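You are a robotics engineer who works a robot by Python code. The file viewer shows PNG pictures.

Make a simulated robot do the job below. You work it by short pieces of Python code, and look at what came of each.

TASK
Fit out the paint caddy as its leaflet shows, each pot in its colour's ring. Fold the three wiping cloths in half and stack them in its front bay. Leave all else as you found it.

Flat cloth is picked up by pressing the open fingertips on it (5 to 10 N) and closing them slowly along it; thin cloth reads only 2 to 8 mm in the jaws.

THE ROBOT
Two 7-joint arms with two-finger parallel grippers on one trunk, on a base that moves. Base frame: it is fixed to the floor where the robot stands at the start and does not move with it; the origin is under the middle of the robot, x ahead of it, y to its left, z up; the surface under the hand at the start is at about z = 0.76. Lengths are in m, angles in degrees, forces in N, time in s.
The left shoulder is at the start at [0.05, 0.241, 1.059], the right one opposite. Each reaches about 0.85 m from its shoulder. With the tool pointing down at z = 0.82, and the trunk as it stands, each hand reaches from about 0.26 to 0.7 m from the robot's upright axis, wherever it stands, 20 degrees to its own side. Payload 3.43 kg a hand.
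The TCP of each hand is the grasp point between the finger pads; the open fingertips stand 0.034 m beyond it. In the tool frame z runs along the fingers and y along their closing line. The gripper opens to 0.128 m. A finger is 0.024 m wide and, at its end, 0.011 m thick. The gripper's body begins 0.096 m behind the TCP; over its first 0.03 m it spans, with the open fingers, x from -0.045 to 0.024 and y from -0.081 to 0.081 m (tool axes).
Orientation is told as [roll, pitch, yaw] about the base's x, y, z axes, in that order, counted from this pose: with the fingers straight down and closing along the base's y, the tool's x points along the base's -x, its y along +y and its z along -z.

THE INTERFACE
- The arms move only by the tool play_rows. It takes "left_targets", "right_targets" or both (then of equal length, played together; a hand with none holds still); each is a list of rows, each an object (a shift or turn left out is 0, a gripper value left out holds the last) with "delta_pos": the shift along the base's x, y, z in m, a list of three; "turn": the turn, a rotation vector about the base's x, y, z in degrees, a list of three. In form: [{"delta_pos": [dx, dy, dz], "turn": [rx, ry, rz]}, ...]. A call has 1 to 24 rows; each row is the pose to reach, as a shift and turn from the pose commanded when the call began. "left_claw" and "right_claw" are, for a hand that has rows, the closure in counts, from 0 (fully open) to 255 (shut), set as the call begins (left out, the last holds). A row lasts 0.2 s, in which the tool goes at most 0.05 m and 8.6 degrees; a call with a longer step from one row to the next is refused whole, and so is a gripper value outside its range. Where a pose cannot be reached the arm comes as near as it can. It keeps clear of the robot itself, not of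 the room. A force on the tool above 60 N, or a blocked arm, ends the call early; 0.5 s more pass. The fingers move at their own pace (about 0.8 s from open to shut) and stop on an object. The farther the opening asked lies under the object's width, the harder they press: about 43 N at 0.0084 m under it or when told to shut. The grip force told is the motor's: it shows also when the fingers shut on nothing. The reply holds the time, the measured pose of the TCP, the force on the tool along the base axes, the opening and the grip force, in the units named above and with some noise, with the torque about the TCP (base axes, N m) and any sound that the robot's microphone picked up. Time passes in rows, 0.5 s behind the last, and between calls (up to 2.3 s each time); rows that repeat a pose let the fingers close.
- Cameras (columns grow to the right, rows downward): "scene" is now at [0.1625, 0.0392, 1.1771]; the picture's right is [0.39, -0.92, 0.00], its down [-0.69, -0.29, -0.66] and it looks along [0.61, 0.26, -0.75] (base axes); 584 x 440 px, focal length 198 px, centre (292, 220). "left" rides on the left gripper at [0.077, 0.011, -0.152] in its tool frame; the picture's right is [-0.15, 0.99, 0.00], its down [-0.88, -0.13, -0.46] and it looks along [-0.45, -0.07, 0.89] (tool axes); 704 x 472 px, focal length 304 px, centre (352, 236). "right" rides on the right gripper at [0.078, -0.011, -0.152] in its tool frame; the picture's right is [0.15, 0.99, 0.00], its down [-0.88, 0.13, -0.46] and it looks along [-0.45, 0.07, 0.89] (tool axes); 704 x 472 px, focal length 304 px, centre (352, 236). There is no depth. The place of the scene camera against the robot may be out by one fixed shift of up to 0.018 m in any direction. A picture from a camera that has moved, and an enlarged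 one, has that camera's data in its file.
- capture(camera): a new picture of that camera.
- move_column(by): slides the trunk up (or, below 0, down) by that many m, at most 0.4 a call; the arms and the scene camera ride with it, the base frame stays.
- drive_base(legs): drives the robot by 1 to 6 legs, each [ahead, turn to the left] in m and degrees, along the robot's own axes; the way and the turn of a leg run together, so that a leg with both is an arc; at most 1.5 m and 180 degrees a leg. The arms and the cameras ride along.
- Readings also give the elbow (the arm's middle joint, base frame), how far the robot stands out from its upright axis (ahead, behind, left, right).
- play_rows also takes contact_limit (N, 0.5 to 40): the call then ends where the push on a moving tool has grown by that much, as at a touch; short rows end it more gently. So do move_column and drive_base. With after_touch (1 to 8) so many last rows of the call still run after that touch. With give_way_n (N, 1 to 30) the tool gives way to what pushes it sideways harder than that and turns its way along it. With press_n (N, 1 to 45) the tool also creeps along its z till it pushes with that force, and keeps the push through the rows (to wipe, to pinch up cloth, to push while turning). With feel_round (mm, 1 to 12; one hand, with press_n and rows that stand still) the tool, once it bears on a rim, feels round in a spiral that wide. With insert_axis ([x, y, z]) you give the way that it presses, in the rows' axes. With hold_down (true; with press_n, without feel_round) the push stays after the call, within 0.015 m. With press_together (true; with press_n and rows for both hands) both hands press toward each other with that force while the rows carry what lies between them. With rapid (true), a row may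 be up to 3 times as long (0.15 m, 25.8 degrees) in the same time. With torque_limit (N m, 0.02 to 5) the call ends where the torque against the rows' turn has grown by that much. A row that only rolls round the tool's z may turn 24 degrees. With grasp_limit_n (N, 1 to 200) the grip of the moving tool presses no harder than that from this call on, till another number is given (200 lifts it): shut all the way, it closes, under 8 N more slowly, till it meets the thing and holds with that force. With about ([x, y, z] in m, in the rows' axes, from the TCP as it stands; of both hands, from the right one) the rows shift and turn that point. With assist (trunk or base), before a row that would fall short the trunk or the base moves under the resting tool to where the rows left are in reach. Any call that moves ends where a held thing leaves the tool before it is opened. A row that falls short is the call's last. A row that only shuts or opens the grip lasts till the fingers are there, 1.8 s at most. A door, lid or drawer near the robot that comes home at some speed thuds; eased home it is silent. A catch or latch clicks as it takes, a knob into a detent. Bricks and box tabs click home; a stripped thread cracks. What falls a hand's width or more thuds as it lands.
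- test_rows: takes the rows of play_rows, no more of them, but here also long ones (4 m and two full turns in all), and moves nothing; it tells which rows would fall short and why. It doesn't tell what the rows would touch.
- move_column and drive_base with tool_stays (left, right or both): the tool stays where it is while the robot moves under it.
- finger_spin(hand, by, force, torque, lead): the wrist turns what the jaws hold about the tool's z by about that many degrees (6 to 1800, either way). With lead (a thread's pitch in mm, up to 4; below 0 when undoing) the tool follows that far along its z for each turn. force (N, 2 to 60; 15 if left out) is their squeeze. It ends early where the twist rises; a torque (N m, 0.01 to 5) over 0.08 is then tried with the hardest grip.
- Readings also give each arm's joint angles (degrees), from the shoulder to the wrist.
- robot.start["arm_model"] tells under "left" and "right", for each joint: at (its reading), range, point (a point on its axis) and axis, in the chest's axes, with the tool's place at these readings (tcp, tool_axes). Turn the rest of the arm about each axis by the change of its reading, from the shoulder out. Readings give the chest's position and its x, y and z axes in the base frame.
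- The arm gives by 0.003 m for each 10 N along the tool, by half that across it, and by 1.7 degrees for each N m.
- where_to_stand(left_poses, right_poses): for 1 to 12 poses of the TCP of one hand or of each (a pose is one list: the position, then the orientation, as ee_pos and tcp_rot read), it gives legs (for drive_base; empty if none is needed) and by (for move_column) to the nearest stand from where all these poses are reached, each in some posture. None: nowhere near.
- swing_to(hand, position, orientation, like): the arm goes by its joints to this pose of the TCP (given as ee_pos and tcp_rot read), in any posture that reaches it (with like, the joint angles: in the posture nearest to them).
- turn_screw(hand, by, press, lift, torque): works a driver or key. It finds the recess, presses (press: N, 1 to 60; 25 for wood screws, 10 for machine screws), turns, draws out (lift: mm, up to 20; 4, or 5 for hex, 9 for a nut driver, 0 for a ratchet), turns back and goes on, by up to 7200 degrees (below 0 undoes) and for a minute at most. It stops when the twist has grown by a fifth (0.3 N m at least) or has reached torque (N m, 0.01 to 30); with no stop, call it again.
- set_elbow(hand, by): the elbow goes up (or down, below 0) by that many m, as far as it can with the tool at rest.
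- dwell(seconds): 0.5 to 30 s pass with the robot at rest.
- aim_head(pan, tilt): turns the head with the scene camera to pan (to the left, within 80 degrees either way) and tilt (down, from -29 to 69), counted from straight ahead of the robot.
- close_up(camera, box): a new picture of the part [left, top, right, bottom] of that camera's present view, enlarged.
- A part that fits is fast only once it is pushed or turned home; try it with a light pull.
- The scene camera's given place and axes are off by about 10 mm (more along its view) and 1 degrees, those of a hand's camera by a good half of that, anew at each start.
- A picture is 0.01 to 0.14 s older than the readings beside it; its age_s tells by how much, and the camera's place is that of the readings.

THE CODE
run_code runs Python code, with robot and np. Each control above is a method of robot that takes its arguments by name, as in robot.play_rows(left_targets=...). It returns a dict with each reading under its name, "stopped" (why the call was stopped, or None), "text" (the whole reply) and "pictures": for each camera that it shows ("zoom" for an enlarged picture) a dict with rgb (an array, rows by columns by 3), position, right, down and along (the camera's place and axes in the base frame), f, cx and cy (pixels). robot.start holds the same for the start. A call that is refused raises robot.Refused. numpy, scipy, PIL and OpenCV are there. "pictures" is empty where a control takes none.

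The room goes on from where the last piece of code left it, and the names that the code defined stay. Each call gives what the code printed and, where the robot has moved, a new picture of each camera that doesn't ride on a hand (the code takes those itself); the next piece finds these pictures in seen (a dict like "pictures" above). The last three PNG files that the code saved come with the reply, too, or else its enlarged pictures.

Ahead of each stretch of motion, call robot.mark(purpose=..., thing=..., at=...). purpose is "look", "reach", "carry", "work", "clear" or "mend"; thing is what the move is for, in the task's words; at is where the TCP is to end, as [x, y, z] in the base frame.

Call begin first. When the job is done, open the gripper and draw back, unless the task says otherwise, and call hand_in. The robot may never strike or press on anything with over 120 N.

Request:
begin()

```text
The code runs in /workdir/runs/start0.
time_s: 0.0
left_ee_pos: [0.3407, 0.371, 0.9338]
left_tcp_rot: [0.0, -0.1, 0.0]
left_contact_force: [0.0, 0.0, 0.0]
left_moment: [0.0, 0.0, 0.0]
left_opening: 0.1281
left_finger_force: 0.1
left_joint angles: [-8.8, 109.8, 20.6, 120.7, 112.3, -89.2, 35.6]
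left_elbow: [0.086, 0.531, 1.166]
right_ee_pos: [0.4387, -0.0403, 0.9726]
right_tcp_rot: [0.0, 0.0, 0.0]
right_contact_force: [0.0, 0.0, 0.0]
right_moment: [0.0, 0.0, 0.0]
right_opening: 0.1281
right_finger_force: 0.1
right_joint angles: [100.3, 16.7, -75.9, 89.2, -79.9, 106.9, -104.7]
right_elbow: [0.347, -0.312, 1.118]
trunk travel left (down, up): [-0.23, 0.171]
robot x, y, heading: [0.0001, -0.0038, -0.3]
stands out: [0.48, 0.28, 0.6, 0.38]
chest position: [0.0, -0.0, 1.0589]
chest axes: [[1.0, 0.0, 0.0], [0.0, 1.0, 0.0], [0.0, 0.0, 1.0]]
head pan, tilt: [22.9, 48.4]
at 0 s; pictures: scene
```

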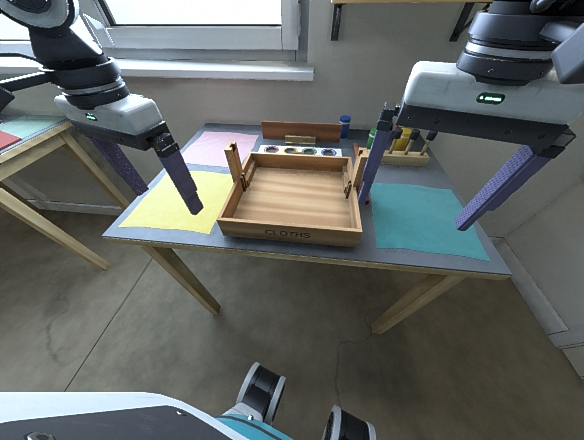

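```python
import numpy as np
from PIL import Image
print(robot.start.keys())
s=robot.start['pictures']['scene']
print({k:v for k,v in s.items() if k!='rgb'})
print(robot.start['arm_model'])
r=robot.close_up(camera='scene',box=[170,90,450,260])
Image.fromarray(r['pictures']['zoom']['rgb']).save('z0.png')
for c in ['left','right']:
    r=robot.capture(camera=c)
    print(r['text'])
    Image.fromarray(r['pictures'][c]['rgb']).save(c+'.png')
```

```text
dict_keys(['stopped', 'text', 'time_s', 'left_ee_pos', 'left_tcp_rot', 'left_contact_force', 'left_moment', 'left_opening', 'left_finger_force', 'left_joint angles', 'left_elbow', 'right_ee_pos', 'right_tcp_rot', 'right_contact_force', 'right_moment', 'right_opening', 'right_finger_force', 'right_joint angles', 'right_elbow', 'trunk travel left (down, up)', 'robot x, y, heading', 'stands out', 'chest position', 'chest axes', 'head pan, tilt', 'pictures', 'arm_model'])
{'position': array([0.1625, 0.0392, 1.1771]), 'right': array([ 0.3896, -0.921 ,  0.    ]), 'down': array([-0.6889, -0.2914, -0.6637]), 'along': array([ 0.6112,  0.2586, -0.748 ]), 'f': 197.7, 'cx': 292.0, 'cy': 220.0, 'age_s': 0.051}
{'left': {'at': [-8.84, 109.77, 20.56, 120.66, 112.3, -89.2, 35.63], 'range': [[-66.0, 170.0], [-23.0, 147.0], [-147.0, 147.0], [2.0, 144.0], [-164.0, 164.0], [-115.0, 115.0], [-172.0, 172.0]], 'point': [[0.05, 0.1767, 0.0], [0.05, 0.2411, 0.0], [0.0548, 0.3287, 0.0311], [0.0856, 0.5305, 0.1072], [0.1745, 0.4896, 0.1136], [0.3404, 0.3709, 0.1109], [0.3405, 0.3709, 0.0559]], 'axis': [[0.0, -1.0, 0.0], [0.9881, 0.0, -0.1537], [-0.052, -0.9411, -0.3342], [0.2115, 0.3167, -0.9247], [-0.8131, 0.582, 0.0133], [-0.5821, -0.8131, -0.0012], [-0.0012, -0.0006, 1.0]], 'slides': [False, False, False, False, False, False, False], 'tcp': [0.3407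, 0.371, -0.1251], 'tool_axes': [[-1.0, -0.0005, -0.0012], [-0.0005, 1.0, 0.0006], [0.0012, 0.0006, -1.0]]}, 'right': {'at': [100.32, 16.72, -75.95, 89.23, -79.93, 106.94, -104.74], 'range': [[-66.0, 170.0], [-23.0, 147.0], [-147.0, 147.0], [2.0, 144.0], [-164.0, 164.0], [-115.0, 115.0], [-172.0, 172.0]], 'point': [[0.05, -0.1768, 0.0], [0.05, -0.2412, 0.0], [0.1376, -0.2679, 0.016], [0.3467, -0.3118, 0.0589], [0.3889, -0.229, 0.0903], [0.4386, -0.0402, 0.1497], [0.4387, -0.0403, 0.0947]], 'axis': [[0.0, -1.0, 0.0], [0.1791, 0.0, -0.9838], [0.9422, -0.2877, 0.1715], [-0.2425, -0.2326, 0.9419], [0.2438, 0.9251, 0.2912], [-0.967, 0.255, -0.0003], [0.0003, -0.0003, -1.0]], 'slides': [False, False, False, False, False, False, False], 'tcp': [0.4387, -0.0403, -0.0863], 'tool_axes': [[-1.0, 0.0006, -0.0003], [0.0006, 1.0, -0.0003], [0.0003, -0.0003, -1.0]]}}
taken
taken
at 0 s; pictures: z0.png, left.png, right.png
```

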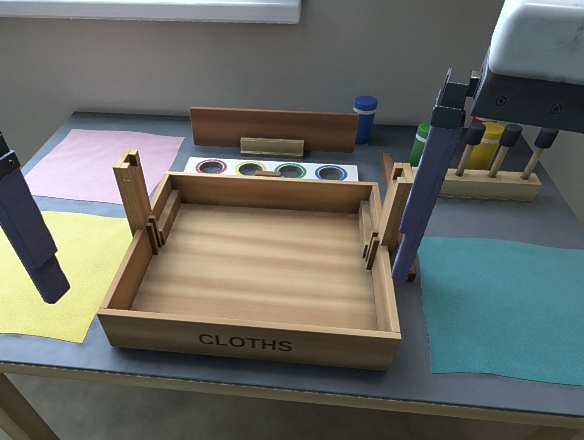

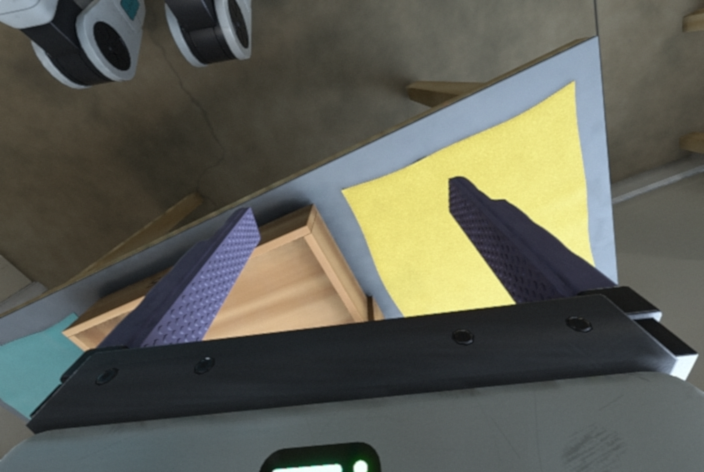

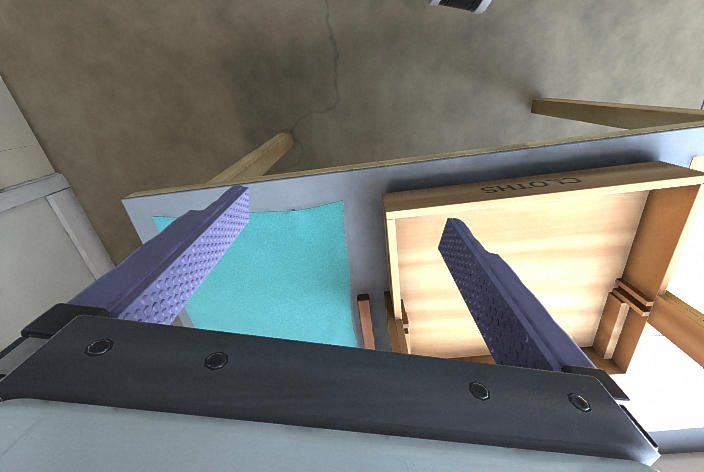

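```python
def zoom(cam,box,name):
    r=robot.close_up(camera=cam,box=box)
    z=r['pictures']['zoom']
    Image.fromarray(z['rgb']).save(name)
    return z
z1=zoom('scene',[240,105,360,195],'z1.png')
z2=zoom('scene',[335,95,455,185],'z2.png')
z3=zoom('scene',[0,80,140,185],'z3.png')
print({k:v for k,v in z1.items() if k!='rgb'}, z1['rgb'].shape)
```

```text
{'position': array([0.1625, 0.0392, 1.1771]), 'right': array([ 0.3896, -0.921 ,  0.    ]), 'down': array([-0.6889, -0.2914, -0.6637]), 'along': array([ 0.6112,  0.2586, -0.748 ]), 'f': 962.4, 'cx': 253.1, 'cy': 560.7, 'age_s': 0.051} (440, 584, 3)
at 0 s; pictures: z1.png, z2.png, z3.png
```

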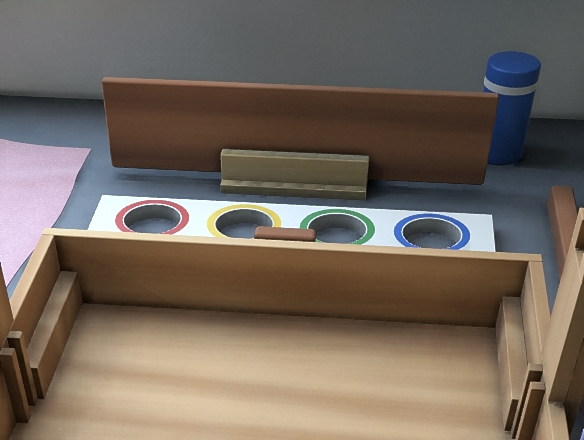

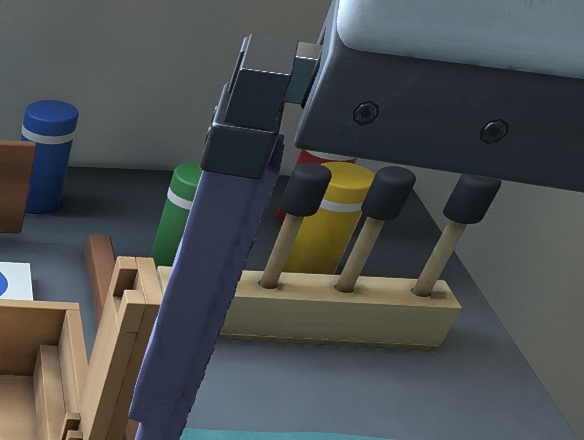

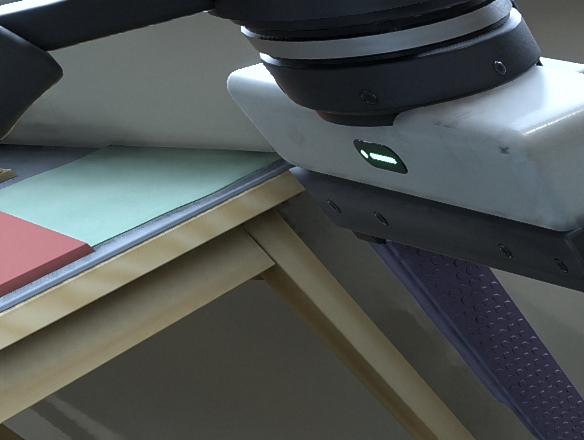

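```python
robot.mark(purpose='look',thing='leaflet',at=[0.3407,0.371,0.9338])
r=robot.aim_head(pan=70,tilt=30)
print(r['text'])
```

```text
time_s: 1.6
left_ee_pos: [0.3407, 0.371, 0.9338]
left_tcp_rot: [0.0, -0.1, 0.0]
left_contact_force: [0.1, 0.3, 0.3]
left_moment: [-0.08, 0.02, 0.02]
left_opening: 0.1281
left_finger_force: 0.1
left_joint angles: [-8.8, 109.8, 20.6, 120.7, 112.3, -89.2, 35.6]
left_elbow: [0.086, 0.531, 1.166]
right_ee_pos: [0.4387, -0.0403, 0.9726]
right_tcp_rot: [0.0, 0.0, 0.0]
right_contact_force: [0.1, -0.3, -0.5]
right_moment: [0.18, 0.1, -0.03]
right_opening: 0.1281
right_finger_force: 0.0
right_joint angles: [100.3, 16.7, -75.9, 89.2, -79.9, 106.9, -104.7]
right_elbow: [0.347, -0.312, 1.118]
trunk travel left (down, up): [-0.23, 0.171]
robot x, y, heading: [0.0001, -0.0038, -0.3]
stands out: [0.48, 0.28, 0.6, 0.38]
chest position: [0.0, -0.0, 1.0589]
chest axes: [[1.0, 0.0, 0.0], [0.0, 1.0, 0.0], [0.0, 0.0, 1.0]]
head pan, tilt: [69.9, 30.0]
at 2 s; pictures: scene
```

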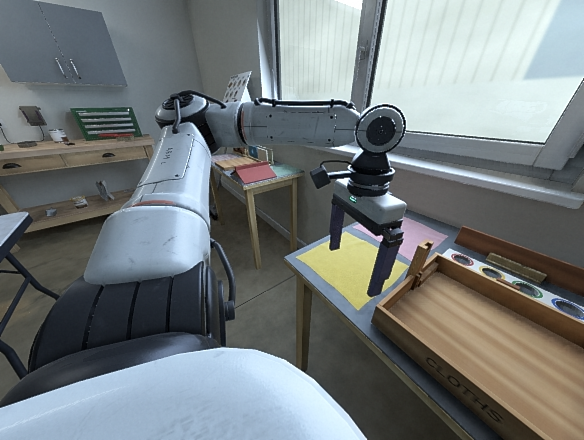

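```python
z1=zoom('scene',[190,60,320,200],'z1.png')
z2=zoom('scene',[205,135,305,200],'z2.png')
z3=zoom('scene',[400,200,584,340],'z3.png')
sA=seen['scene']; print({k:v for k,v in sA.items() if k!='rgb'})
```

```text
{'position': array([0.111 , 0.1119, 1.2128]), 'right': array([ 0.9391, -0.3435,  0.    ]), 'down': array([-0.1716, -0.469 , -0.8664]), 'along': array([ 0.2976,  0.8136, -0.4994]), 'f': 197.7, 'cx': 292.0, 'cy': 220.0, 'age_s': 0.042}
at 2 s; pictures: z1.png, z2.png, z3.png
```

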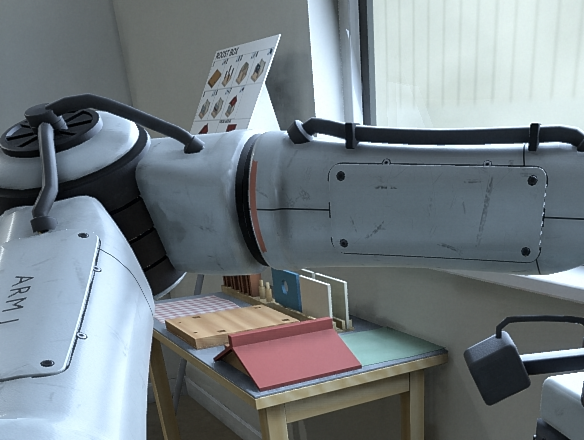

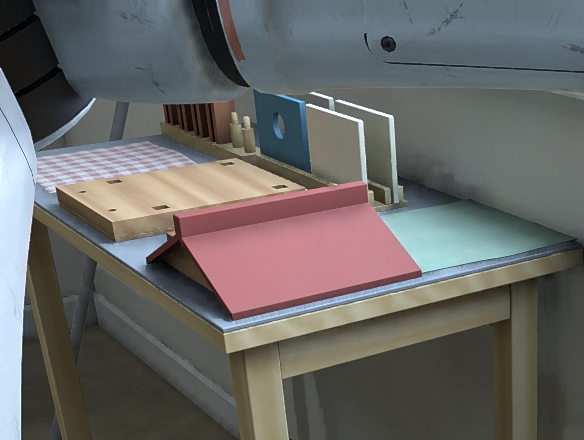

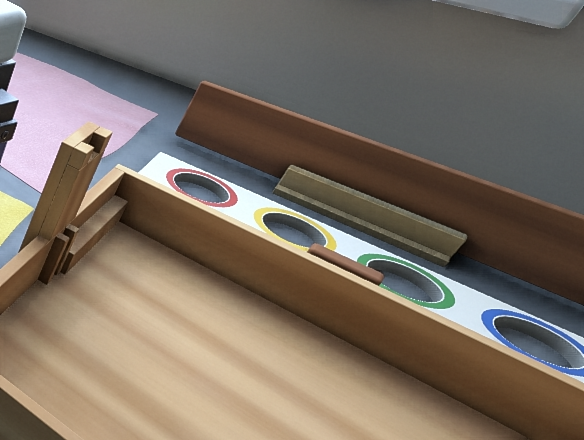

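```python
robot.mark(purpose='look',thing='leaflet',at=[0.4387,-0.0403,0.9726])
r=robot.aim_head(pan=-35,tilt=20)
```

```text
at 4 s; pictures: scene
```

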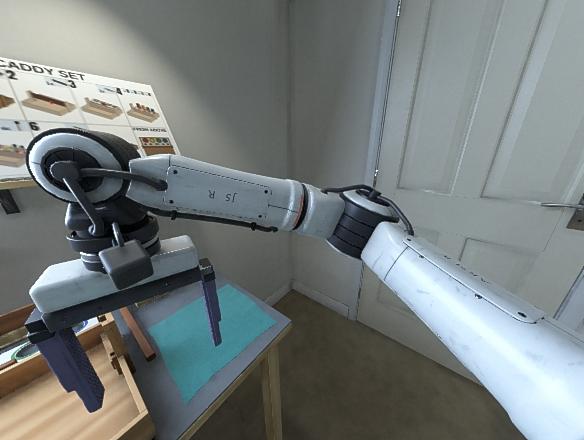

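```python
sB=seen['scene']
r=robot.aim_head(pan=10,tilt=0)
```

```text
at 5 s; pictures: scene
```

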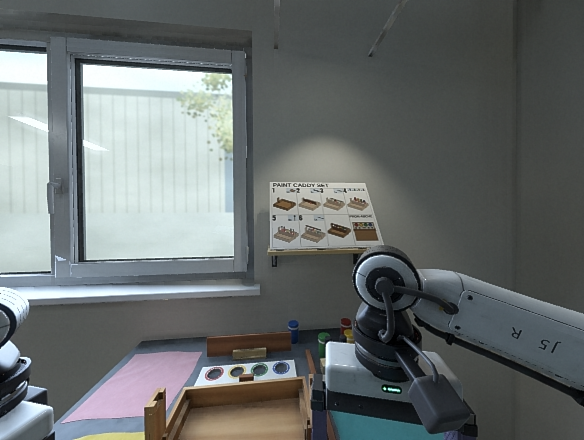

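```python
sC=seen['scene']
z1=zoom('scene',[262,172,392,258],'z1.png')
z2=zoom('scene',[266,180,326,220],'z2.png')
z3=zoom('scene',[316,180,376,220],'z3.png')
```

```text
at 5 s; pictures: z1.png, z2.png, z3.png
```

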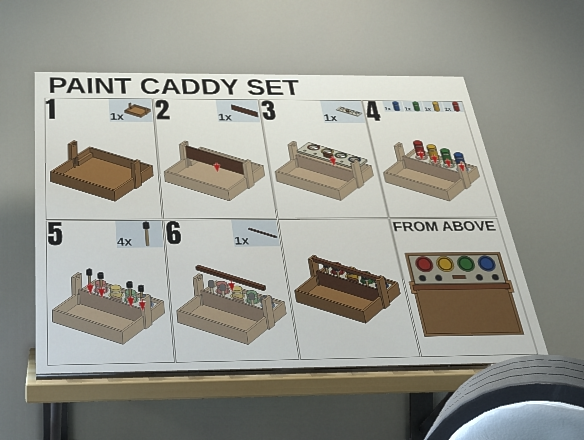

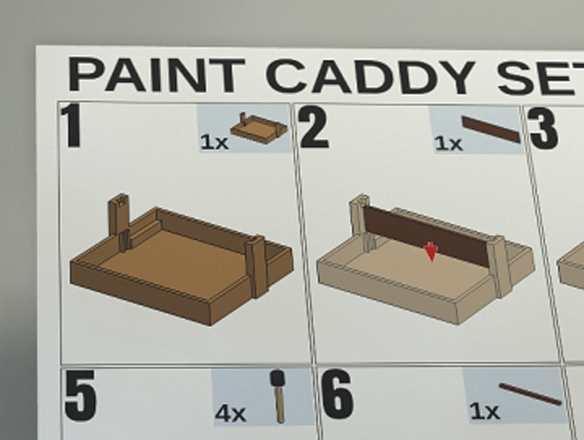

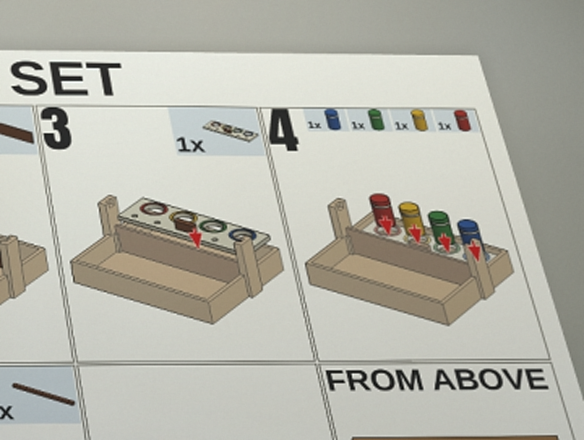

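```python
z1=zoom('scene',[268,210,328,250],'z1.png')
z2=zoom('scene',[322,208,384,250],'z2.png')
z3=zoom('scene',[185,310,365,410],'z3.png')
```

```text
at 5 s; pictures: z1.png, z2.png, z3.png
```

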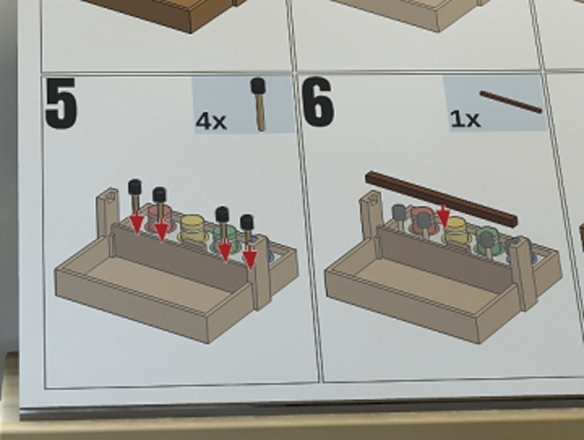

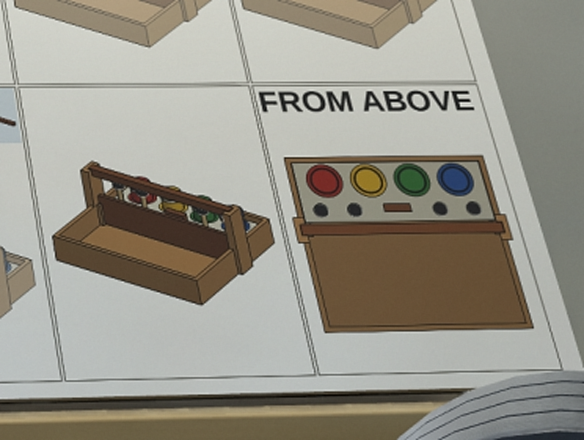

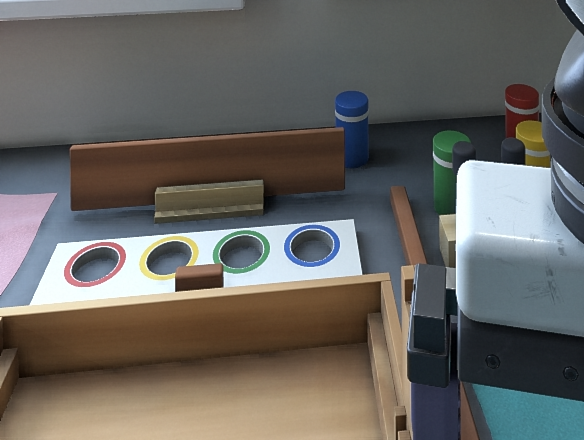

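```python
import pickle, cv2
from scipy.spatial.transform import Rotation as Rot
np.set_printoptions(precision=4,suppress=True,linewidth=150)
def ray(p,u,v):
    d=np.array(p['along'])+np.array(p['right'])*(u-p['cx'])/p['f']+np.array(p['down'])*(v-p['cy'])/p['f']
    return np.array(p['position']),d/np.linalg.norm(d)
def onz(p,u,v,z):
    o,d=ray(p,u,v); return o+d*(z-o[2])/d[2]
def proj(p,X):
    X=np.atleast_2d(X)-np.array(p['position'])
    a=X@np.array(p['along'])
    return np.stack([p['cx']+p['f']*(X@np.array(p['right']))/a,p['cy']+p['f']*(X@np.array(p['down']))/a],-1)
def tri(obs):
    A=np.zeros((3,3));b=np.zeros(3)
    for p,u,v in obs:
        o,d=ray(p,u,v);M=np.eye(3)-np.outer(d,d);A+=M;b+=M@o
    X=np.linalg.solve(A,b)
    return X,[ (proj(p,X)[0]-[u,v]).round(1) for p,u,v in obs]
s0=robot.start['pictures']['scene']
for n,(u,v) in dict(tFL=(103,236),tFR=(511,275),tBL=(205,123),tBR=(425,132),yFL=(118,226),yFR=(210,234),yBR=(232,174),yBL=(165,171),teFL=(376,247),teFR=(490,261),teBR=(451,190),teBL=(371,183),pBL=(205,131),pBR=(258,134),pFL=(181,162),cFL=(223,235),cFR=(355,246),blue=(344,138),dv=(300,145)).items():
    print(n,onz(s0,u,v,0.76))
```

```text
tFL [0.2577 0.6195 0.76  ]
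tFR [ 0.5431 -0.3377  0.76  ]
tBL [0.9306 0.836  0.76  ]
tBR [ 1.25  -0.174  0.76 ]
yFL [0.2968 0.615  0.76  ]
yFR [0.3728 0.3645 0.76  ]
yBR [0.6215 0.465  0.76  ]
yBL [0.5425 0.6986 0.76  ]
teFL [ 0.502  -0.0466  0.76  ]
teFR [ 0.5668 -0.3019  0.76  ]
teBR [ 0.8256 -0.243   0.76  ]
teBL [0.7615 0.0025 0.76  ]
pBL [0.8588 0.7774 0.76  ]
pBR [0.9289 0.533  0.76  ]
pFL [0.6107 0.6884 0.76  ]
cFL [0.3835 0.3307 0.76  ]
cFR [0.4845 0.0026 0.76  ]
blue [1.0443 0.1603 0.76  ]
dv [0.9092 0.3182 0.76  ]
at 5 s; pictures: none, as the robot has not moved
```

```python
robot.mark(purpose='look',thing='paint caddy and its parts',at=[0.4387,-0.0403,0.9726])
r=robot.aim_head(pan=14,tilt=36)
PICS={}
def keep(name,p):
    PICS[name]=p; pickle.dump(p,open('pic_'+name+'.pkl','wb')); return p
def mosaic(cam,box,k=4):
    W,H=(584,440) if cam=='scene' else (704,472)
    base=robot.capture(camera=cam)['pictures'][cam]
    l,t,rr,b=box
    out=np.zeros((int((b-t)*k),int((rr-l)*k),3),np.uint8)
    P=dict(base);P['f']=base['f']*k;P['cx']=(base['cx']-l)*k;P['cy']=(base['cy']-t)*k
    tw,th=W//k,H//k
    for y in range(t,b,th-4):
        for x in range(l,rr,tw-4):
            x0=min(x,W-tw);y0=min(y,H-th)
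            z=robot.close_up(camera=cam,box=[x0,y0,x0+tw,y0+th])['pictures']['zoom']
            s=P['f']/z['f']
            M=np.array([[s,0,P['cx']-s*z['cx']+0.5*s-0.5],[0,s,P['cy']-s*z['cy']+0.5*s-0.5]])
            w=cv2.warpAffine(np.ascontiguousarray(z['rgb']),M,(out.shape[1],out.shape[0]),flags=cv2.INTER_LINEAR)
            m=cv2.warpAffine(np.full(z['rgb'].shape[:2],255,np.uint8),M,(out.shape[1],out.shape[0]),flags=cv2.INTER_LINEAR)==255
            out[m]=w[m]
    P['rgb']=out
    return P
def show(p,name,box=None,k=1):
    im=Image.fromarray(p['rgb'])
    if box is not None: im=im.crop(box)
    if k!=1: im=im.resize((int(im.width*k),int(im.height*k)),Image.BICUBIC)
    im.save(name)
m1=keep('m1',mosaic('scene',[90,150,500,340],4))
show(m1,'m1.png')
for n,(u,v) in dict(w1=(258,365),w2=(337,408)).items(): print(onz(s0,u,v,0.1))
```

```text
[0.1965 0.2165 0.1   ]
[ 0.1975 -0.139   0.1   ]
at 7 s; pictures: scene, m1.png
```

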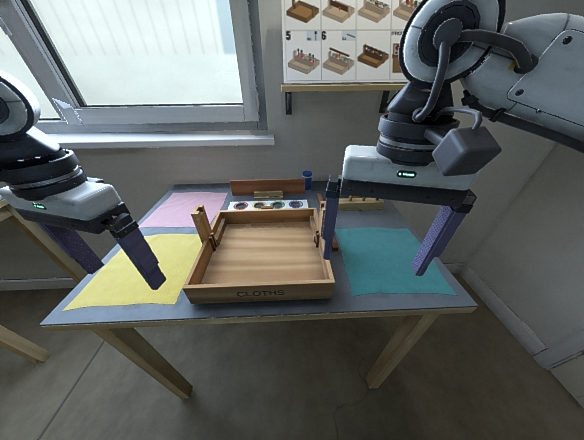

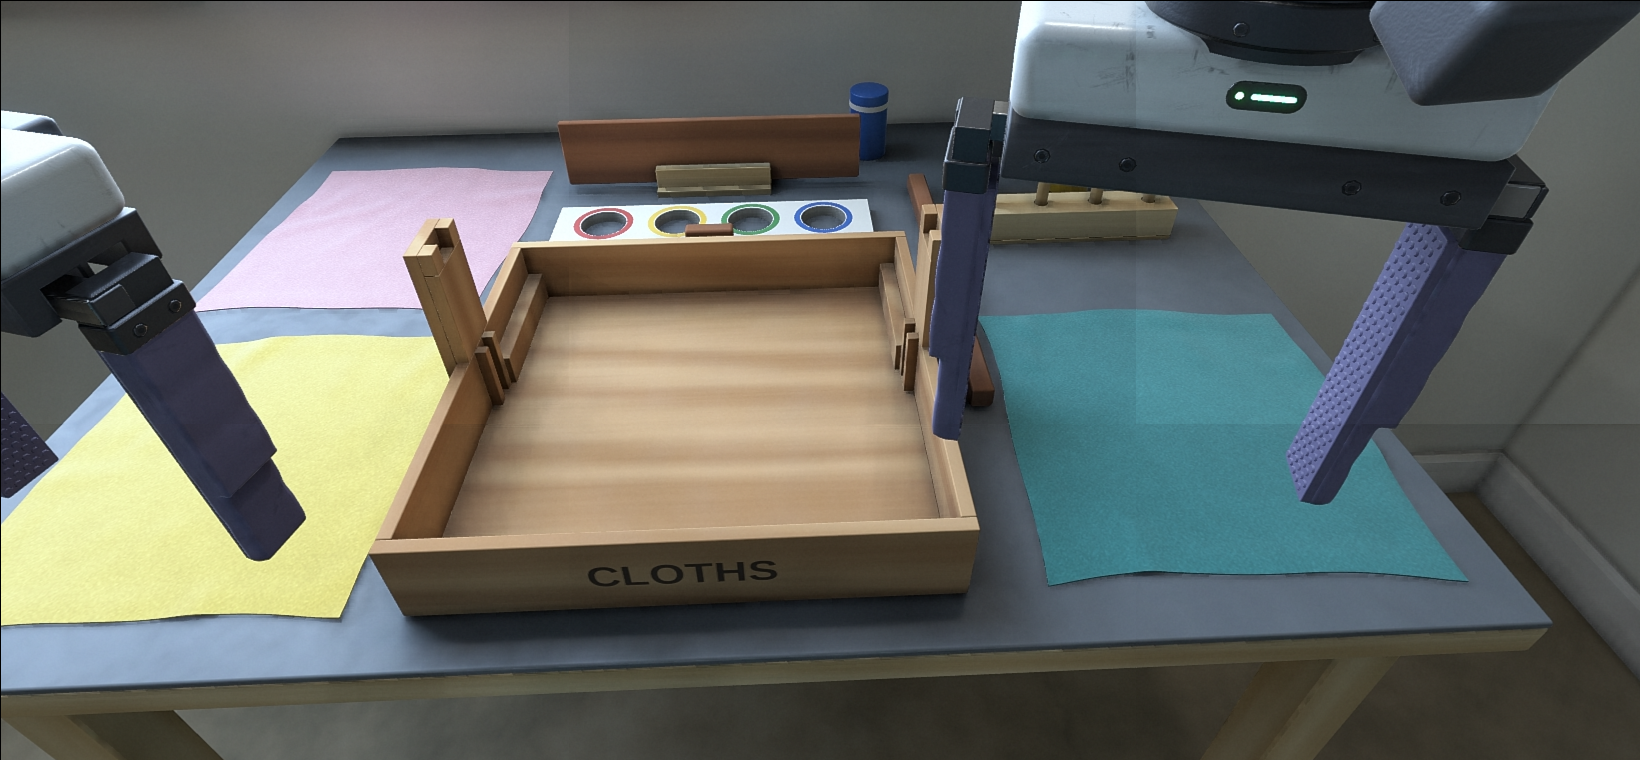

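```python
L0=keep('L0',robot.capture(camera='left')['pictures']['left'])
R0=keep('R0',robot.capture(camera='right')['pictures']['right'])
print('tFL',tri([(s0,103,236),(L0,598,37)]))
print('yFL',tri([(s0,118,226),(L0,575,82)]))
print('yFR',tri([(m1,340,617),(L0,342,189)]))
print('tFR',tri([(m1,1550,623),(R0,123,199)]))
print('teFL',tri([(m1,1050,584),(R0,343,201)]))
print('teFR',tri([(m1,1467,580),(R0,153,216)]))
print('cFRtop',tri([(m1,979,529),(R0,385,210)]))
print('cFLtop',tri([(m1,369,554),(L0,308,223)]))
print(robot.where_to_stand(right_poses=[[1.04,0.16,0.85,0,0,17]]))
```

```text
tFL (array([0.2583, 0.6031, 0.7703]), [array([ 1.7, -0.6]), array([ 2.6, -4.6])])
yFL (array([0.2912, 0.5795, 0.7849]), [array([ 1.1, -0.5]), array([ 1.5, -3.2])])
yFR (array([0.3664, 0.3575, 0.7669]), [array([ 0.4, -0.5]), array([ 0. , -0.3])])
tFR (array([ 0.5309, -0.3205,  0.7694]), [array([-15.3,  -1.5]), array([-6.6, -0.9])])
teFL (array([ 0.4948, -0.0458,  0.7621]), [array([-4.1, -3.6]), array([-1.9, -1.5])])
teFR (array([ 0.5441, -0.2802,  0.7781]), [array([-12.4,  -1.8]), array([-5.4, -1. ])])
cFRtop (array([0.4784, 0.0014, 0.8195]), [array([-0.4, -0.4]), array([-0.2, -0.2])])
cFLtop (array([0.3769, 0.3248, 0.824 ]), [array([-0.2,  0.4]), array([0. , 0.2])])
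{'stopped': None, 'text': 'legs: [[0.0, -26.6], [1.0062, 0.0], [0.0, 116.6]]\nby: 0.0', 'legs': [[0.0, -26.6], [1.0062, 0.0], [0.0, 116.6]], 'by': 0.0, 'pictures': {}}
at 7 s; pictures: scene
```

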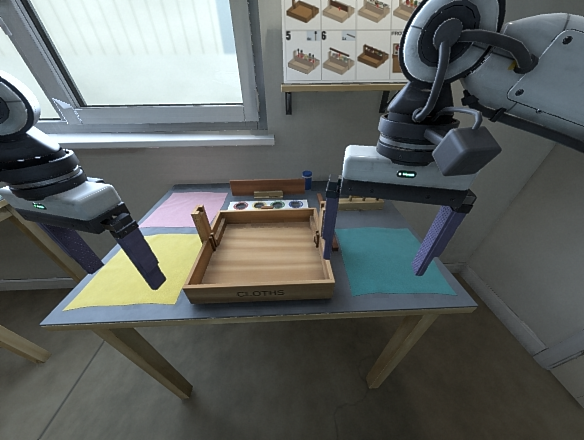

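```python
TH=np.radians(16.6)
U=np.array([np.cos(TH),np.sin(TH),0]);Wv=np.array([-np.sin(TH),np.cos(TH),0]);Z=np.array([0,0,1.])
def T(u,w,z): return U*u+Wv*w+Z*z
def toT(X): X=np.array(X); return np.stack([X@U,X@Wv,X@Z],-1)
zt=0.765
for n,(u,v) in dict(tBL=(338,139),dvBL=(570,183),dvBR=(858,176),hold=(712,194),blue=(868,158),plBL=(561,207),plBR=(867,199),barB=(917,180),barF=(982,405),standR=(1172,237),cFL=(405,615),cFR=(967,592),pinkBL=(332,172),pinkBR=(553,171),pinkFL=(198,311),teBL=(978,316),teBR=(1272,314),teFL=(1050,584),teFR=(1467,580),tFR=(1550,623),yFR=(340,617)).items():
    print(n,toT(onz(m1,u,v,zt)))
def stand(hand,poses):
    r=robot.where_to_stand(**{hand+'_poses':[list(map(float,p)) for p in poses]})
    if r.get('legs') is None: return None
    x,y,h=0,0,0
    for a,t in r['legs']:
        x+=a*np.cos(np.radians(h+t/2));y+=a*np.sin(np.radians(h+t/2));h+=t
    return r['legs'],r['by'],toT([x,y,0])[:2],h-16.6
for u in [0.8,0.85,0.9,0.95,1.0]:
    for hand in ['left','right']:
        print(u,hand,stand(hand,[list(T(u,0.04,0.84))+[0,0,106.6]]))
```

```text
tBL [1.1033 0.5172 0.765 ]
dvBL [0.9775 0.2074 0.765 ]
dvBR [ 0.9793 -0.1183  0.765 ]
hold [0.9455 0.0463 0.765 ]
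blue [ 1.023  -0.1344  0.765 ]
plBL [0.9248 0.2067 0.765 ]
plBR [ 0.9269 -0.1231  0.765 ]
barB [ 0.9669 -0.1842  0.765 ]
barF [ 0.6104 -0.1784  0.765 ]
standR [ 0.8372 -0.4235  0.765 ]
cFL [0.4537 0.2013 0.765 ]
cFR [ 0.4536 -0.134   0.765 ]
pinkBL [1.0161 0.4868 0.765 ]
pinkBR [1.0071 0.2327 0.765 ]
pinkFL [0.7574 0.4916 0.765 ]
teBL [ 0.7191 -0.1993  0.765 ]
teBR [ 0.7102 -0.4597  0.765 ]
teFL [ 0.4567 -0.1859  0.765 ]
teFR [ 0.4478 -0.4431  0.765 ]
tFR [ 0.4184 -0.4715  0.765 ]
yFR [0.4541 0.2392 0.765 ]
0.8 left ([[0.225, 0.0]], 0.0, array([ 0.2156, -0.0643]), -16.6)
0.8 right ([[0.0, 45.0], [0.3182, 0.0], [0.0, -30.0]], 0.0, array([0.2799, 0.1513]), -1.6000000000000014)
0.85 left ([[0.225, 0.0], [0.0, -15.0]], 0.0, array([ 0.2156, -0.0643]), -31.6)
0.85 right ([[0.0, 45.0], [0.2121, 0.0], [0.0, 15.0]], 0.0, array([0.1866, 0.1009]), 43.4)
0.9 left ([[0.225, 0.0], [0.0, -30.0]], -0.1, array([ 0.2156, -0.0643]), -46.6)
0.9 right ([[0.0, 56.3], [0.2704, 0.0], [0.0, 3.7]], 0.0, array([0.208 , 0.1727]), 43.4)
0.95 left ([[0.0, 18.4], [0.2372, 0.0], [0.0, -78.4]], -0.1, array([0.2371, 0.0075]), -76.60000000000001)
0.95 right ([[0.0, 18.4], [0.2372, 0.0], [0.0, 71.6]], -0.1, array([0.2371, 0.0075]), 73.4)
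1.0 left ([[0.0, 18.4], [0.2372, 0.0], [0.0, -78.4]], -0.1, array([0.2371, 0.0075]), -76.60000000000001)
1.0 right ([[0.0, 59.7], [1.0419, 0.0], [0.0, -44.7]], 0.0, array([0.7608, 0.7119]), -1.6000000000000014)
at 7 s; pictures: scene
```

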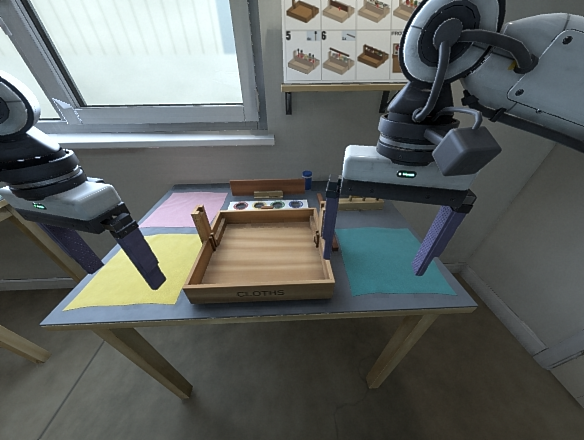

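```python
res={}
import time
t0=time.time()
for u in [0.88,0.92,0.96]:
    for w in [-0.3,-0.2,-0.1,0.0,0.1,0.2]:
        for hand in ['right']:
            s=stand(hand,[list(T(u,w,0.84))+[0,0,106.6],list(T(0.66,0.04,0.9))+[0,0,106.6]])
            print(u,w,hand,None if s is None else (s[1],s[2].round(3),round(s[3],1)))
print(time.time()-t0)
```

```text
0.88 -0.3 right (0.0, array([ 0.194, -0.136]), 43.4)
0.88 -0.2 right (0.0, array([ 0.194, -0.136]), 43.4)
0.88 -0.1 right (0.0, array([0.187, 0.101]), 43.4)
0.88 0.0 right (0.0, array([0.187, 0.101]), 43.4)
0.88 0.1 right (0.0, array([0.208, 0.173]), 43.4)
0.88 0.2 right (0.0, array([0.208, 0.173]), 43.4)
0.92 -0.3 right (0.0, array([ 0.194, -0.136]), 43.4)
0.92 -0.2 right (0.0, array([ 0.194, -0.136]), 73.4)
0.92 -0.1 right (0.0, array([ 0.194, -0.136]), 73.4)
0.92 0.0 right (0.0, array([0.208, 0.173]), 43.4)
0.92 0.1 right (0.0, array([0.187, 0.101]), 73.4)
0.92 0.2 right (0.0, array([0.208, 0.173]), 73.4)
0.96 -0.3 right (0.0, array([ 0.194, -0.136]), 43.4)
0.96 -0.2 right (0.0, array([ 0.194, -0.136]), 73.4)
0.96 -0.1 right (-0.1, array([0.237, 0.007]), 73.4)
0.96 0.0 right (-0.1, array([0.237, 0.007]), 73.4)
0.96 0.1 right (0.0, array([0.689, 0.733]), -16.6)
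0.96 0.2 right (0.0, array([0.689, 0.733]), -16.6)
5.812798500061035
at 7 s; pictures: scene
```

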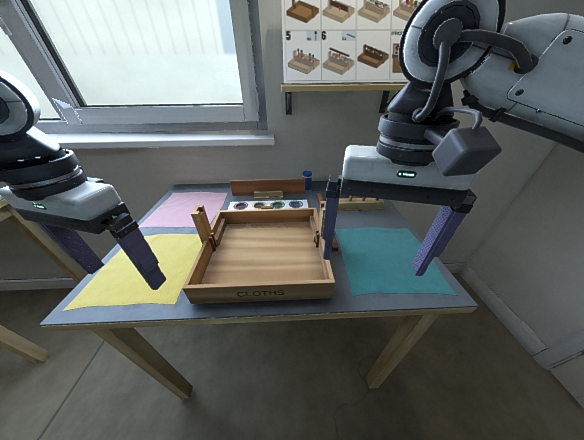

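```python
from scipy.optimize import least_squares
AM=robot.start['arm_model']
R_DOWN=np.diag([-1.,1,-1])
def rpy2R(rpy): return Rot.from_euler('xyz',rpy,degrees=True).as_matrix()@R_DOWN
def R2rpy(R): return Rot.from_matrix(R@R_DOWN.T).as_euler('xyz',degrees=True)
def rod(a,t):
    K=np.array([[0,-a[2],a[1]],[a[2],0,-a[0]],[-a[1],a[0],0]])
    return np.eye(3)+np.sin(t)*K+(1-np.cos(t))*K@K
ARM={}
for h in AM:
    m=AM[h]; ax=np.array(m['axis']);ax/=np.linalg.norm(ax,axis=1)[:,None]
    ARM[h]=dict(at=np.array(m['at']),rng=np.array(m['range']),pt=np.array(m['point']),ax=ax,tcp=np.array(m['tcp']),R=np.array(m['tool_axes']).T)
def fk(h,q,full=False):
    a=ARM[h];R=np.eye(3);p=np.zeros(3);pts=[];axs=[]
    for i in range(7):
        pts.append(R@a['pt'][i]+p);axs.append(R@a['ax'][i])
        Ri=rod(a['ax'][i],np.radians(q[i]-a['at'][i]))
        p=R@(a['pt'][i]-Ri@a['pt'][i])+p;R=R@Ri
    if full: return R@a['tcp']+p,R@a['R'],np.array(pts),np.array(axs)
    return R@a['tcp']+p,R@a['R']
def ik(h,p,R,q0,it=60,margin=2):
    a=ARM[h];q=np.array(q0,float);lo=a['rng'][:,0]+margin;hi=a['rng'][:,1]-margin
    for k in range(it):
        P,Rc,pts,axs=fk(h,q,True)
        e=np.r_[p-P,0.25*Rot.from_matrix(R@Rc.T).as_rotvec()]
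        if np.linalg.norm(e)<2e-4: break
        J=np.r_[np.cross(axs,P-pts).T,0.25*axs.T]
        free=np.ones(7,bool)
        for _ in range(3):
            Jf=J*free
            dq=np.degrees(Jf.T@np.linalg.solve(Jf@Jf.T+1e-4*np.eye(6),e))
            bad=((q<=lo+1e-6)&(dq<0))|((q>=hi-1e-6)&(dq>0))
            if not bad.any():break
            free&=~bad
        s=np.abs(dq).max()
        if s>15:dq*=15/s
        q=np.clip(q+dq,lo,hi)
    return q,np.linalg.norm(e)
rng=np.random.default_rng(0)
def ikall(h,p,R,n=12):
    a=ARM[h];out=[]
    for i in range(n):
        q0=a['at'] if i==0 else rng.uniform(a['rng'][:,0],a['rng'][:,1])
        q,e=ik(h,p,R,q0)
        if e<1e-3: out.append(q)
    return out
print(fk('right',ARM['right']['at']))
for x in [0.2,0.3,0.5,0.6,0.63,0.65]:
    for yaw in [0,90,-90,180]:
        o=ikall('right',np.array([x,-0.241,-0.23]),rpy2R([0,0,yaw]))
        print(x,yaw,len(o),o[0].round() if o else None)
```

```text
(array([ 0.4387, -0.0403, -0.0863]), array([[-1.    ,  0.0006,  0.0003],
       [ 0.0006,  1.    , -0.0003],
       [-0.0003, -0.0003, -1.    ]]))
0.2 0 0 None
0.2 90 0 None
0.2 -90 0 None
0.2 180 0 None
0.3 0 8 [  81.   67.  -79.  139.  -90.   95. -108.]
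0.3 90 3 [ 49.  59. -43. 139. -96. 112. 161.]
0.3 -90 5 [ 86.  67. -85. 139. -89.  92. -18.]
0.3 180 8 [ 92.  67. -90. 139. -89.  90.  72.]
0.5 0 3 [  85.   45.  -82.   93.  -93.   95. -133.]
0.5 90 2 [-61. 143.  49.  93. -67.  68. 132.]
0.5 -90 6 [ 87.  45. -85.  93. -92.  93. -43.]
0.5 180 6 [ 90.  45. -88.  93. -90.  91.  47.]
0.6 0 6 [  87.   29.  -83.   59.  -95.   94. -150.]
0.6 90 4 [  76.   25.  -58.   59.   65. -105.  -63.]
0.6 -90 4 [ 88.  29. -85.  59. -93.  93. -60.]
0.6 180 7 [ 89.  29. -87.  59. -92.  92.  30.]
0.63 0 9 [  88.   22.  -83.   44.  -96.   93. -158.]
0.63 90 6 [ 96. -21. 105.  44.  76.  85.  68.]
0.63 -90 3 [ 89.  22. -85.  44. -94.  92. -67.]
0.63 180 6 [ 90.  22. -87.  44. -92.  91.  23.]
0.65 0 8 [  89.   14.  -84.   30.  -96.   92. -165.]
0.65 90 4 [ 100.   11. -131.   30.  129.  -81.  -78.]
0.65 -90 5 [ 89.  15. -85.  30. -94.  92. -75.]
0.65 180 8 [ 90.  15. -87.  30. -92.  91.  15.]
at 7 s; pictures: none, as the robot has not moved
```

```python
def stand2(lp,rp):
    r=robot.where_to_stand(left_poses=[list(map(float,p)) for p in lp],right_poses=[list(map(float,p)) for p in rp])
    if r.get('legs') is None: return None
    x,y,h=0,0,0
    for a,t in r['legs']:
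        x+=a*np.cos(np.radians(h+t/2));y+=a*np.sin(np.radians(h+t/2));h+=t
    return r['by'],toT([x,y,0])[:2].round(3),round(h-16.6,1)
for ul,ur in [(0.86,0.86),(0.89,0.89),(0.92,0.92),(0.95,0.95),(0.8,0.93),(0.8,0.96),(0.7,0.96),(0.7,1.0),(0.6,0.98),(0.6,1.02)]:
    for w0 in [0.0,0.1]:
        print(ul,ur,w0,stand2([list(T(ul,w0+0.24,0.82))+[0,0,16.6]],[list(T(ur,w0-0.22,0.82))+[0,0,16.6]]))
```

```text
0.86 0.86 0.0 (0.0, array([ 0.287, -0.086]), -1.6)
0.86 0.86 0.1 (0.0, array([0.28 , 0.151]), -1.6)
0.89 0.89 0.0 (0.0, array([ 0.287, -0.086]), -1.6)
0.89 0.89 0.1 (0.0, array([0.28 , 0.151]), -1.6)
0.92 0.92 0.0 None
0.92 0.92 0.1 None
0.95 0.95 0.0 None
0.95 0.95 0.1 None
0.8 0.93 0.0 (0.0, array([0.258, 0.08 ]), 13.4)
0.8 0.93 0.1 (0.0, array([0.258, 0.08 ]), 13.4)
0.8 0.96 0.0 None
0.8 0.96 0.1 None
0.7 0.96 0.0 None
0.7 0.96 0.1 None
0.7 1.0 0.0 None
0.7 1.0 0.1 None
0.6 0.98 0.0 None
0.6 0.98 0.1 (-0.1, array([ 0.216, -0.064]), 43.4)
0.6 1.02 0.0 None
0.6 1.02 0.1 None
at 7 s; pictures: scene
```

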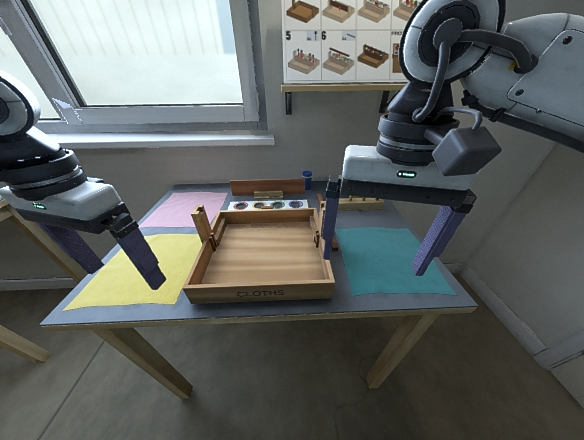

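```python
def zp(u,v): return (335+u/4.867-0.6,95+v/4.867)
print('blue top',[toT(onz(m1,868,90,z)) for z in (0.83,0.85,0.87)])
for n,(u,v,z) in dict(green=(190,178,0.85),yellow=(345,178,0.85),redb=(305,215,0.765),d2=(268,284,0.80),d3=(346,288,0.80),d4=(423,291,0.8),sR=(438,347,0.765)).items():
    print(n,toT(onz(s0,*zp(u,v),z)))
def onu(p,u,v,uu):
    o,d=ray(p,u,v); return o+d*(uu-o@U)/(d@U)
def onw(p,u,v,ww):
    o,d=ray(p,u,v); return o+d*(ww-o@Wv)/(d@Wv)
print('post',toT(onw(m1,405,256,0.217)),toT(onw(m1,426,220,0.217)))
print('div top',toT(onu(m1,559,122,0.96)),toT(onu(m1,859,115,0.96)),toT(onu(m1,570,183,0.96)))
def RT(yaw,pitch=0,roll=0):
    # yaw in table frame; pitch>0 leans the fingers forward (away along the hand's heading)
    return rod(Z,TH+np.radians(yaw))@rod(np.array([0,1.,0]),-np.radians(pitch))@rod(np.array([1.,0,0]),np.radians(roll))@R_DOWN
def tochest(st,p,R):
    u,w,h,zc=st; Rc=rod(Z,TH+np.radians(h)); pc=T(u,w,zc)
    return Rc.T@(p-pc),Rc.T@R
poses=dict(div=(0.96,0.045,0.845,90,0),divup=(0.96,0.045,0.9,90,0),divp=(0.65,0.034,0.84,90,0),divpu=(0.65,0.034,0.93,90,0),divm=(0.96,0.045,0.845,-90,0),divpm=(0.65,0.034,0.84,-90,0),
 blue=(1.04,-0.135,0.84,0,20),red=(1.03,-0.36,0.84,-20,25),redp=(0.74,0.15,0.85,20,25),bluep=(0.74,-0.08,0.85,0,20),dab=(0.85,-0.4,0.87,0,0),bar=(0.79,-0.18,0.79,0,0),barp=(0.65,0.034,0.92,90,0))
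for st in [(0.225,0.08,35,1.18),(0.225,0.03,35,1.18),(0.225,0.03,35,1.1)]:
    print(st)
    for n,(u,w,z,y,pt) in poses.items():
        o=ikall('right',*tochest(st,T(u,w,z),RT(y,pt)),n=8)
        q,e=ik('right',*tochest(st,T(u,w,z),RT(y,pt)),ARM['right']['at'])
        print('  ',n,len(o),q.round(),round(e,4))
```

```text
blue top [array([ 1.0715, -0.1367,  0.83  ]), array([ 1.0234, -0.1307,  0.85  ]), array([ 0.9754, -0.1246,  0.87  ])]
green [ 0.9192 -0.2259  0.85  ]
yellow [ 0.9321 -0.342   0.85  ]
redb [ 1.0506 -0.3731  0.765 ]
d2 [ 0.8608 -0.2887  0.8   ]
d3 [ 0.8613 -0.3451  0.8   ]
d4 [ 0.8632 -0.4007  0.8   ]
sR [ 0.8459 -0.4226  0.765 ]
post [0.6168 0.217  0.9114] [0.6579 0.217  0.9134]
div top [0.96   0.201  0.8471] [ 0.96   -0.1144  0.8486] [0.96   0.2023 0.7746]
(0.225, 0.08, 35, 1.18)
   div 4 [ 108.   47. -145.   91. -106.   45. -170.] 0.1271
   divup 3 [ 116.   48. -145.   95. -103.   51. -170.] 0.1361
   divp 7 [ 107.   65. -133.  130. -103.   65. -170.] 0.0001
   divpu 4 [ 118.   69. -124.  135.  -90.   78. -170.] 0.0102
   divm 6 [ 77.  43. -85.  44. -94.  81. -54.] 0.0001
   divpm 5 [  72.   71.  -93.  130. -108.   78.    6.] 0.0
   blue 4 [  72.   63.  -86.   50.  -97.   58. -155.] 0.0
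   red 5 [  70.   73.  -96.   33.  -79.   48. -164.] 0.0
   redp 5 [  75.   54.  -96.  120. -133.   78.  -91.] 0.0
   bluep 4 [  70.   95.  -97.  134. -129.   67.  -95.] 0.0
   dab 7 [  96.  102. -109.   72.  -92.   76. -170.] 0.0344
   bar 7 [  65.   93.  -95.   99.  -94.   60. -137.] 0.0
   barp 0 [ 126.   66. -136.  135.  -90.   72. -170.] 0.0091
(0.225, 0.03, 35, 1.18)
   div 1 [ 108.   40. -145.   87. -101.   43. -170.] 0.1238
   divup 5 [ 115.   42. -145.   91.  -98.   48. -170.] 0.1316
   divp 4 [  70.   61.  -89.  125. -107.   82. -170.] 0.0
   divpu 6 [  78.   62.  -80.  129.  -94.   93. -169.] 0.0
   divm 3 [ 78.  34. -85.  35. -95.  81. -54.] 0.0
   divpm 5 [  73.   61.  -93.  125. -107.   81.   11.] 0.0
   blue 5 [  73.   59.  -85.   51. -101.   59. -149.] 0.0001
   red 4 [  72.   75.  -94.   46.  -91.   49. -149.] 0.0001
   redp 5 [  77.   44.  -97.  113. -131.   79.  -89.] 0.0001
   bluep 4 [  71.   85.  -96.  132. -129.   73.  -88.] 0.0
   dab 5 [ 100.  101. -112.   74.  -90.   78. -170.] 0.0105
   bar 5 [  65.   87.  -93.  101.  -97.   63. -129.] 0.0
   barp 5 [  77.   62.  -81.  128.  -96.   92. -169.] 0.0
(0.225, 0.03, 35, 1.1)
   div 3 [ 118.   42. -145.   93.  -97.   50. -170.] 0.1357
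   divup 4 [ 125.   42. -145.   95.  -93.   55. -170.] 0.1458
   divp 3 [  77.   62.  -81.  128.  -96.   92. -169.] 0.0
   divpu 4 [  86.   60.  -71.  127.  -82.  104. -168.] 0.0
   divm 1 [ 86.  37. -85.  41. -94.  90. -51.] 0.0001
   divpm 2 [ 84.  62. -88. 128. -94.  89.  11.] 0.0
   blue 6 [  81.   62.  -83.   57. -103.   70. -149.] 0.0
   red 5 [  81.   80.  -88.   52.  -99.   61. -149.] 0.0002
   redp 3 [  85.   46.  -91.  117. -120.   86.  -92.] 0.0002
   bluep 5 [  81.   88.  -87.  137. -115.   84.  -95.] 0.0
   dab 3 [  85.  102.  -85.   75.  -90.   90. -170.] 0.0099
   bar 7 [  73.   93.  -87.  107.  -94.   76. -130.] 0.0
   barp 3 [  85.   61.  -72.  128.  -84.  102. -168.] 0.0
at 7 s; pictures: none, as the robot has not moved
```

```python
print('room corner',toT(onz(sB,292,290,0)),'door foot',toT(onz(sB,355,322,0)),toT(onz(sB,480,385,0)))
LAST={'r':r}
LOG=[]
def rd(r,quiet=False):
    if 'right_ee_pos' in r or 'left_ee_pos' in r:
        ST.update({k:v for k,v in r.items() if k not in('pictures','text')})
    LOG.append(r.get('text'))
    if not quiet: state(r)
    return r
ST={}
ST.update({k:v for k,v in robot.start.items() if k not in('pictures','text')})
def pose(h): return np.array(ST[h+'_ee_pos']),rpy2R(ST[h+'_tcp_rot'])
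def state(r=None,hands=None):
    if r is not None and r.get('stopped'): print('STOPPED:',r['stopped'])
    for h in hands or ACTIVE:
        p,R=pose(h)
        e=Rot.from_matrix(rod(Z,-TH)@R@R_DOWN.T).as_euler('xyz',degrees=True)
        print(h,'T',toT(p).round(4),'rpyT',e.round(1),'F',toT(ST[h+'_contact_force']).round(1),'M',toT(ST[h+'_moment']).round(2),'open',ST[h+'_opening'],'grip',ST[h+'_finger_force'],'q',np.round(ST[h+'_joint angles']))
    if r is not None:
        known=('time_s','left_','right_','trunk travel','robot x','stands out','chest','head pan')
        ex=[l for l in r['text'].split('\n') if not l.startswith(known)]
        if ex: print('  >>',' | '.join(ex))
ACTIVE=['right']
def dense(p0,R0,wps,blend=0.03):
    # polyline through waypoints with rounded corners; returns dense positions and rotations
    P=[np.array(p0,float)]+[np.array(w[0],float) for w in wps]; Rs=[R0]
    for w in wps: Rs.append(Rs[-1] if w[1] is None else w[1])
    n=len(P)-1
    def at(s):
        i=min(int(s),n-1);t=s-i
        rv=Rot.from_matrix(Rs[i+1]@Rs[i].T).as_rotvec()
        return P[i]+(P[i+1]-P[i])*t,Rot.from_rotvec(rv*t).as_matrix()@Rs[i]
    L=[max(np.linalg.norm(P[i+1]-P[i]),1e-6) for i in range(n)]
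    out=[];s_prev=0
    for i in range(1,n+1):
        if i<n:
            b=wps[i-1][2] if len(wps[i-1])>2 else blend
            a0=min(b/L[i-1],0.5);a1=min(b/L[i],0.5)
        else: a0=0
        for s in np.linspace(s_prev,i-a0,60): out.append(at(s))
        if i<n:
            A,B,C=at(i-a0),at(i),at(i+a1)
            ra=Rot.from_matrix(A[1]@B[1].T).as_rotvec();rc=Rot.from_matrix(C[1]@B[1].T).as_rotvec()
            for t in np.linspace(0,1,30):
                out.append(((1-t)**2*A[0]+2*t*(1-t)*B[0]+t*t*C[0],Rot.from_rotvec((1-t)**2*ra+t*t*rc).as_matrix()@B[1]))
            s_prev=i+a1
    return out
def sample(d,v=0.04,wr=7.5,n=None,ease=2):
    c=[0]
    for a,b in zip(d[:-1],d[1:]):
        c.append(c[-1]+max(np.linalg.norm(b[0]-a[0])/v,np.degrees(Rot.from_matrix(b[1]@a[1].T).magnitude())/wr)+1e-9)
    c=np.array(c)
    if n is None: n=max(1,int(np.ceil(c[-1]+(1.0 if ease else 0))))
    wts=np.ones(n)
    if ease and n>=3: wts[0]=0.6;wts[-1]=0.4
    s=np.cumsum(wts)/wts.sum()*c[-1]
    out=[]
    for x in s:
        j=min(max(np.searchsorted(c,x),1),len(c)-1);t=np.clip((x-c[j-1])/(c[j]-c[j-1]),0,1)
        rv=Rot.from_matrix(d[j][1]@d[j-1][1].T).as_rotvec()
        out.append((d[j-1][0]+(d[j][0]-d[j-1][0])*t,Rot.from_rotvec(rv*t).as_matrix()@d[j-1][1]))
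    return out
def torows(ps,p0,R0):
    return [{'delta_pos':[float(x) for x in (p-p0)],'turn':[float(x) for x in Rot.from_matrix(R@R0.T).as_rotvec(degrees=True)]} for p,R in ps]
def plan(h,wps,v=0.04,wr=7.5,n=None,blend=0.03,hold=0):
    p0,R0=pose(h)
    ps=sample(dense(p0,R0,wps,blend),v,wr,n)
    return ps+[ps[-1]]*hold
def test(h,wps,**k):
    ps=plan(h,wps,**k);p0,R0=pose(h)
    if len(ps)>24: ps=[ps[int(round(i))] for i in np.linspace(0,len(ps)-1,24)]
    t=robot.test_rows(**{h+'_targets':torows(ps,p0,R0)});print(len(ps),'rows:',t['text']);return t
def claw(o): return int(round(np.clip(255*(1-o/0.128),0,255)))
def go(h,wps,v=0.04,wr=7.5,n=None,blend=0.03,hold=0,opening=None,quiet=False,**kw):
    ps=plan(h,wps,v,wr,n,blend,hold);p0,R0=pose(h)
    if opening is not None: kw[h+'_claw']=claw(opening)
    while ps:
        part,ps=ps[:24],ps[24:]
        r=rd(robot.play_rows(**{h+'_targets':torows(part,p0,R0)},**kw),quiet=quiet or bool(ps))
        if r.get('stopped'):
            if ps or quiet: state(r)
            break
        p0,R0=part[-1]
    return r
def mark(pur,thing,p): robot.mark(purpose=pur,thing=thing,at=[float(x) for x in p])
mark('reach','divider',[0.35,-0.45,1.08])
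r=rd(robot.move_column(by=0.11))
Rr=rpy2R([0,0,-130])
t=test('right',[(np.array([0.35,-0.45,1.06]),Rr)])
```

```text
room corner [ 1.0711 -1.2888  0.    ] door foot [ 0.4769 -1.3035  0.    ] [-0.2286 -1.3242  0.    ]
right T [ 0.4091 -0.1641  1.0819] rpyT [ -0.1   0.  -16.6] F [-0.1  0.2  1.9] M [ 0.01 -0.01  0.17] open 0.1281 grip 0.0 q [ 100.   17.  -76.   89.  -80.  107. -105.]
19 rows: every row is in reach
at 9 s; pictures: scene
```

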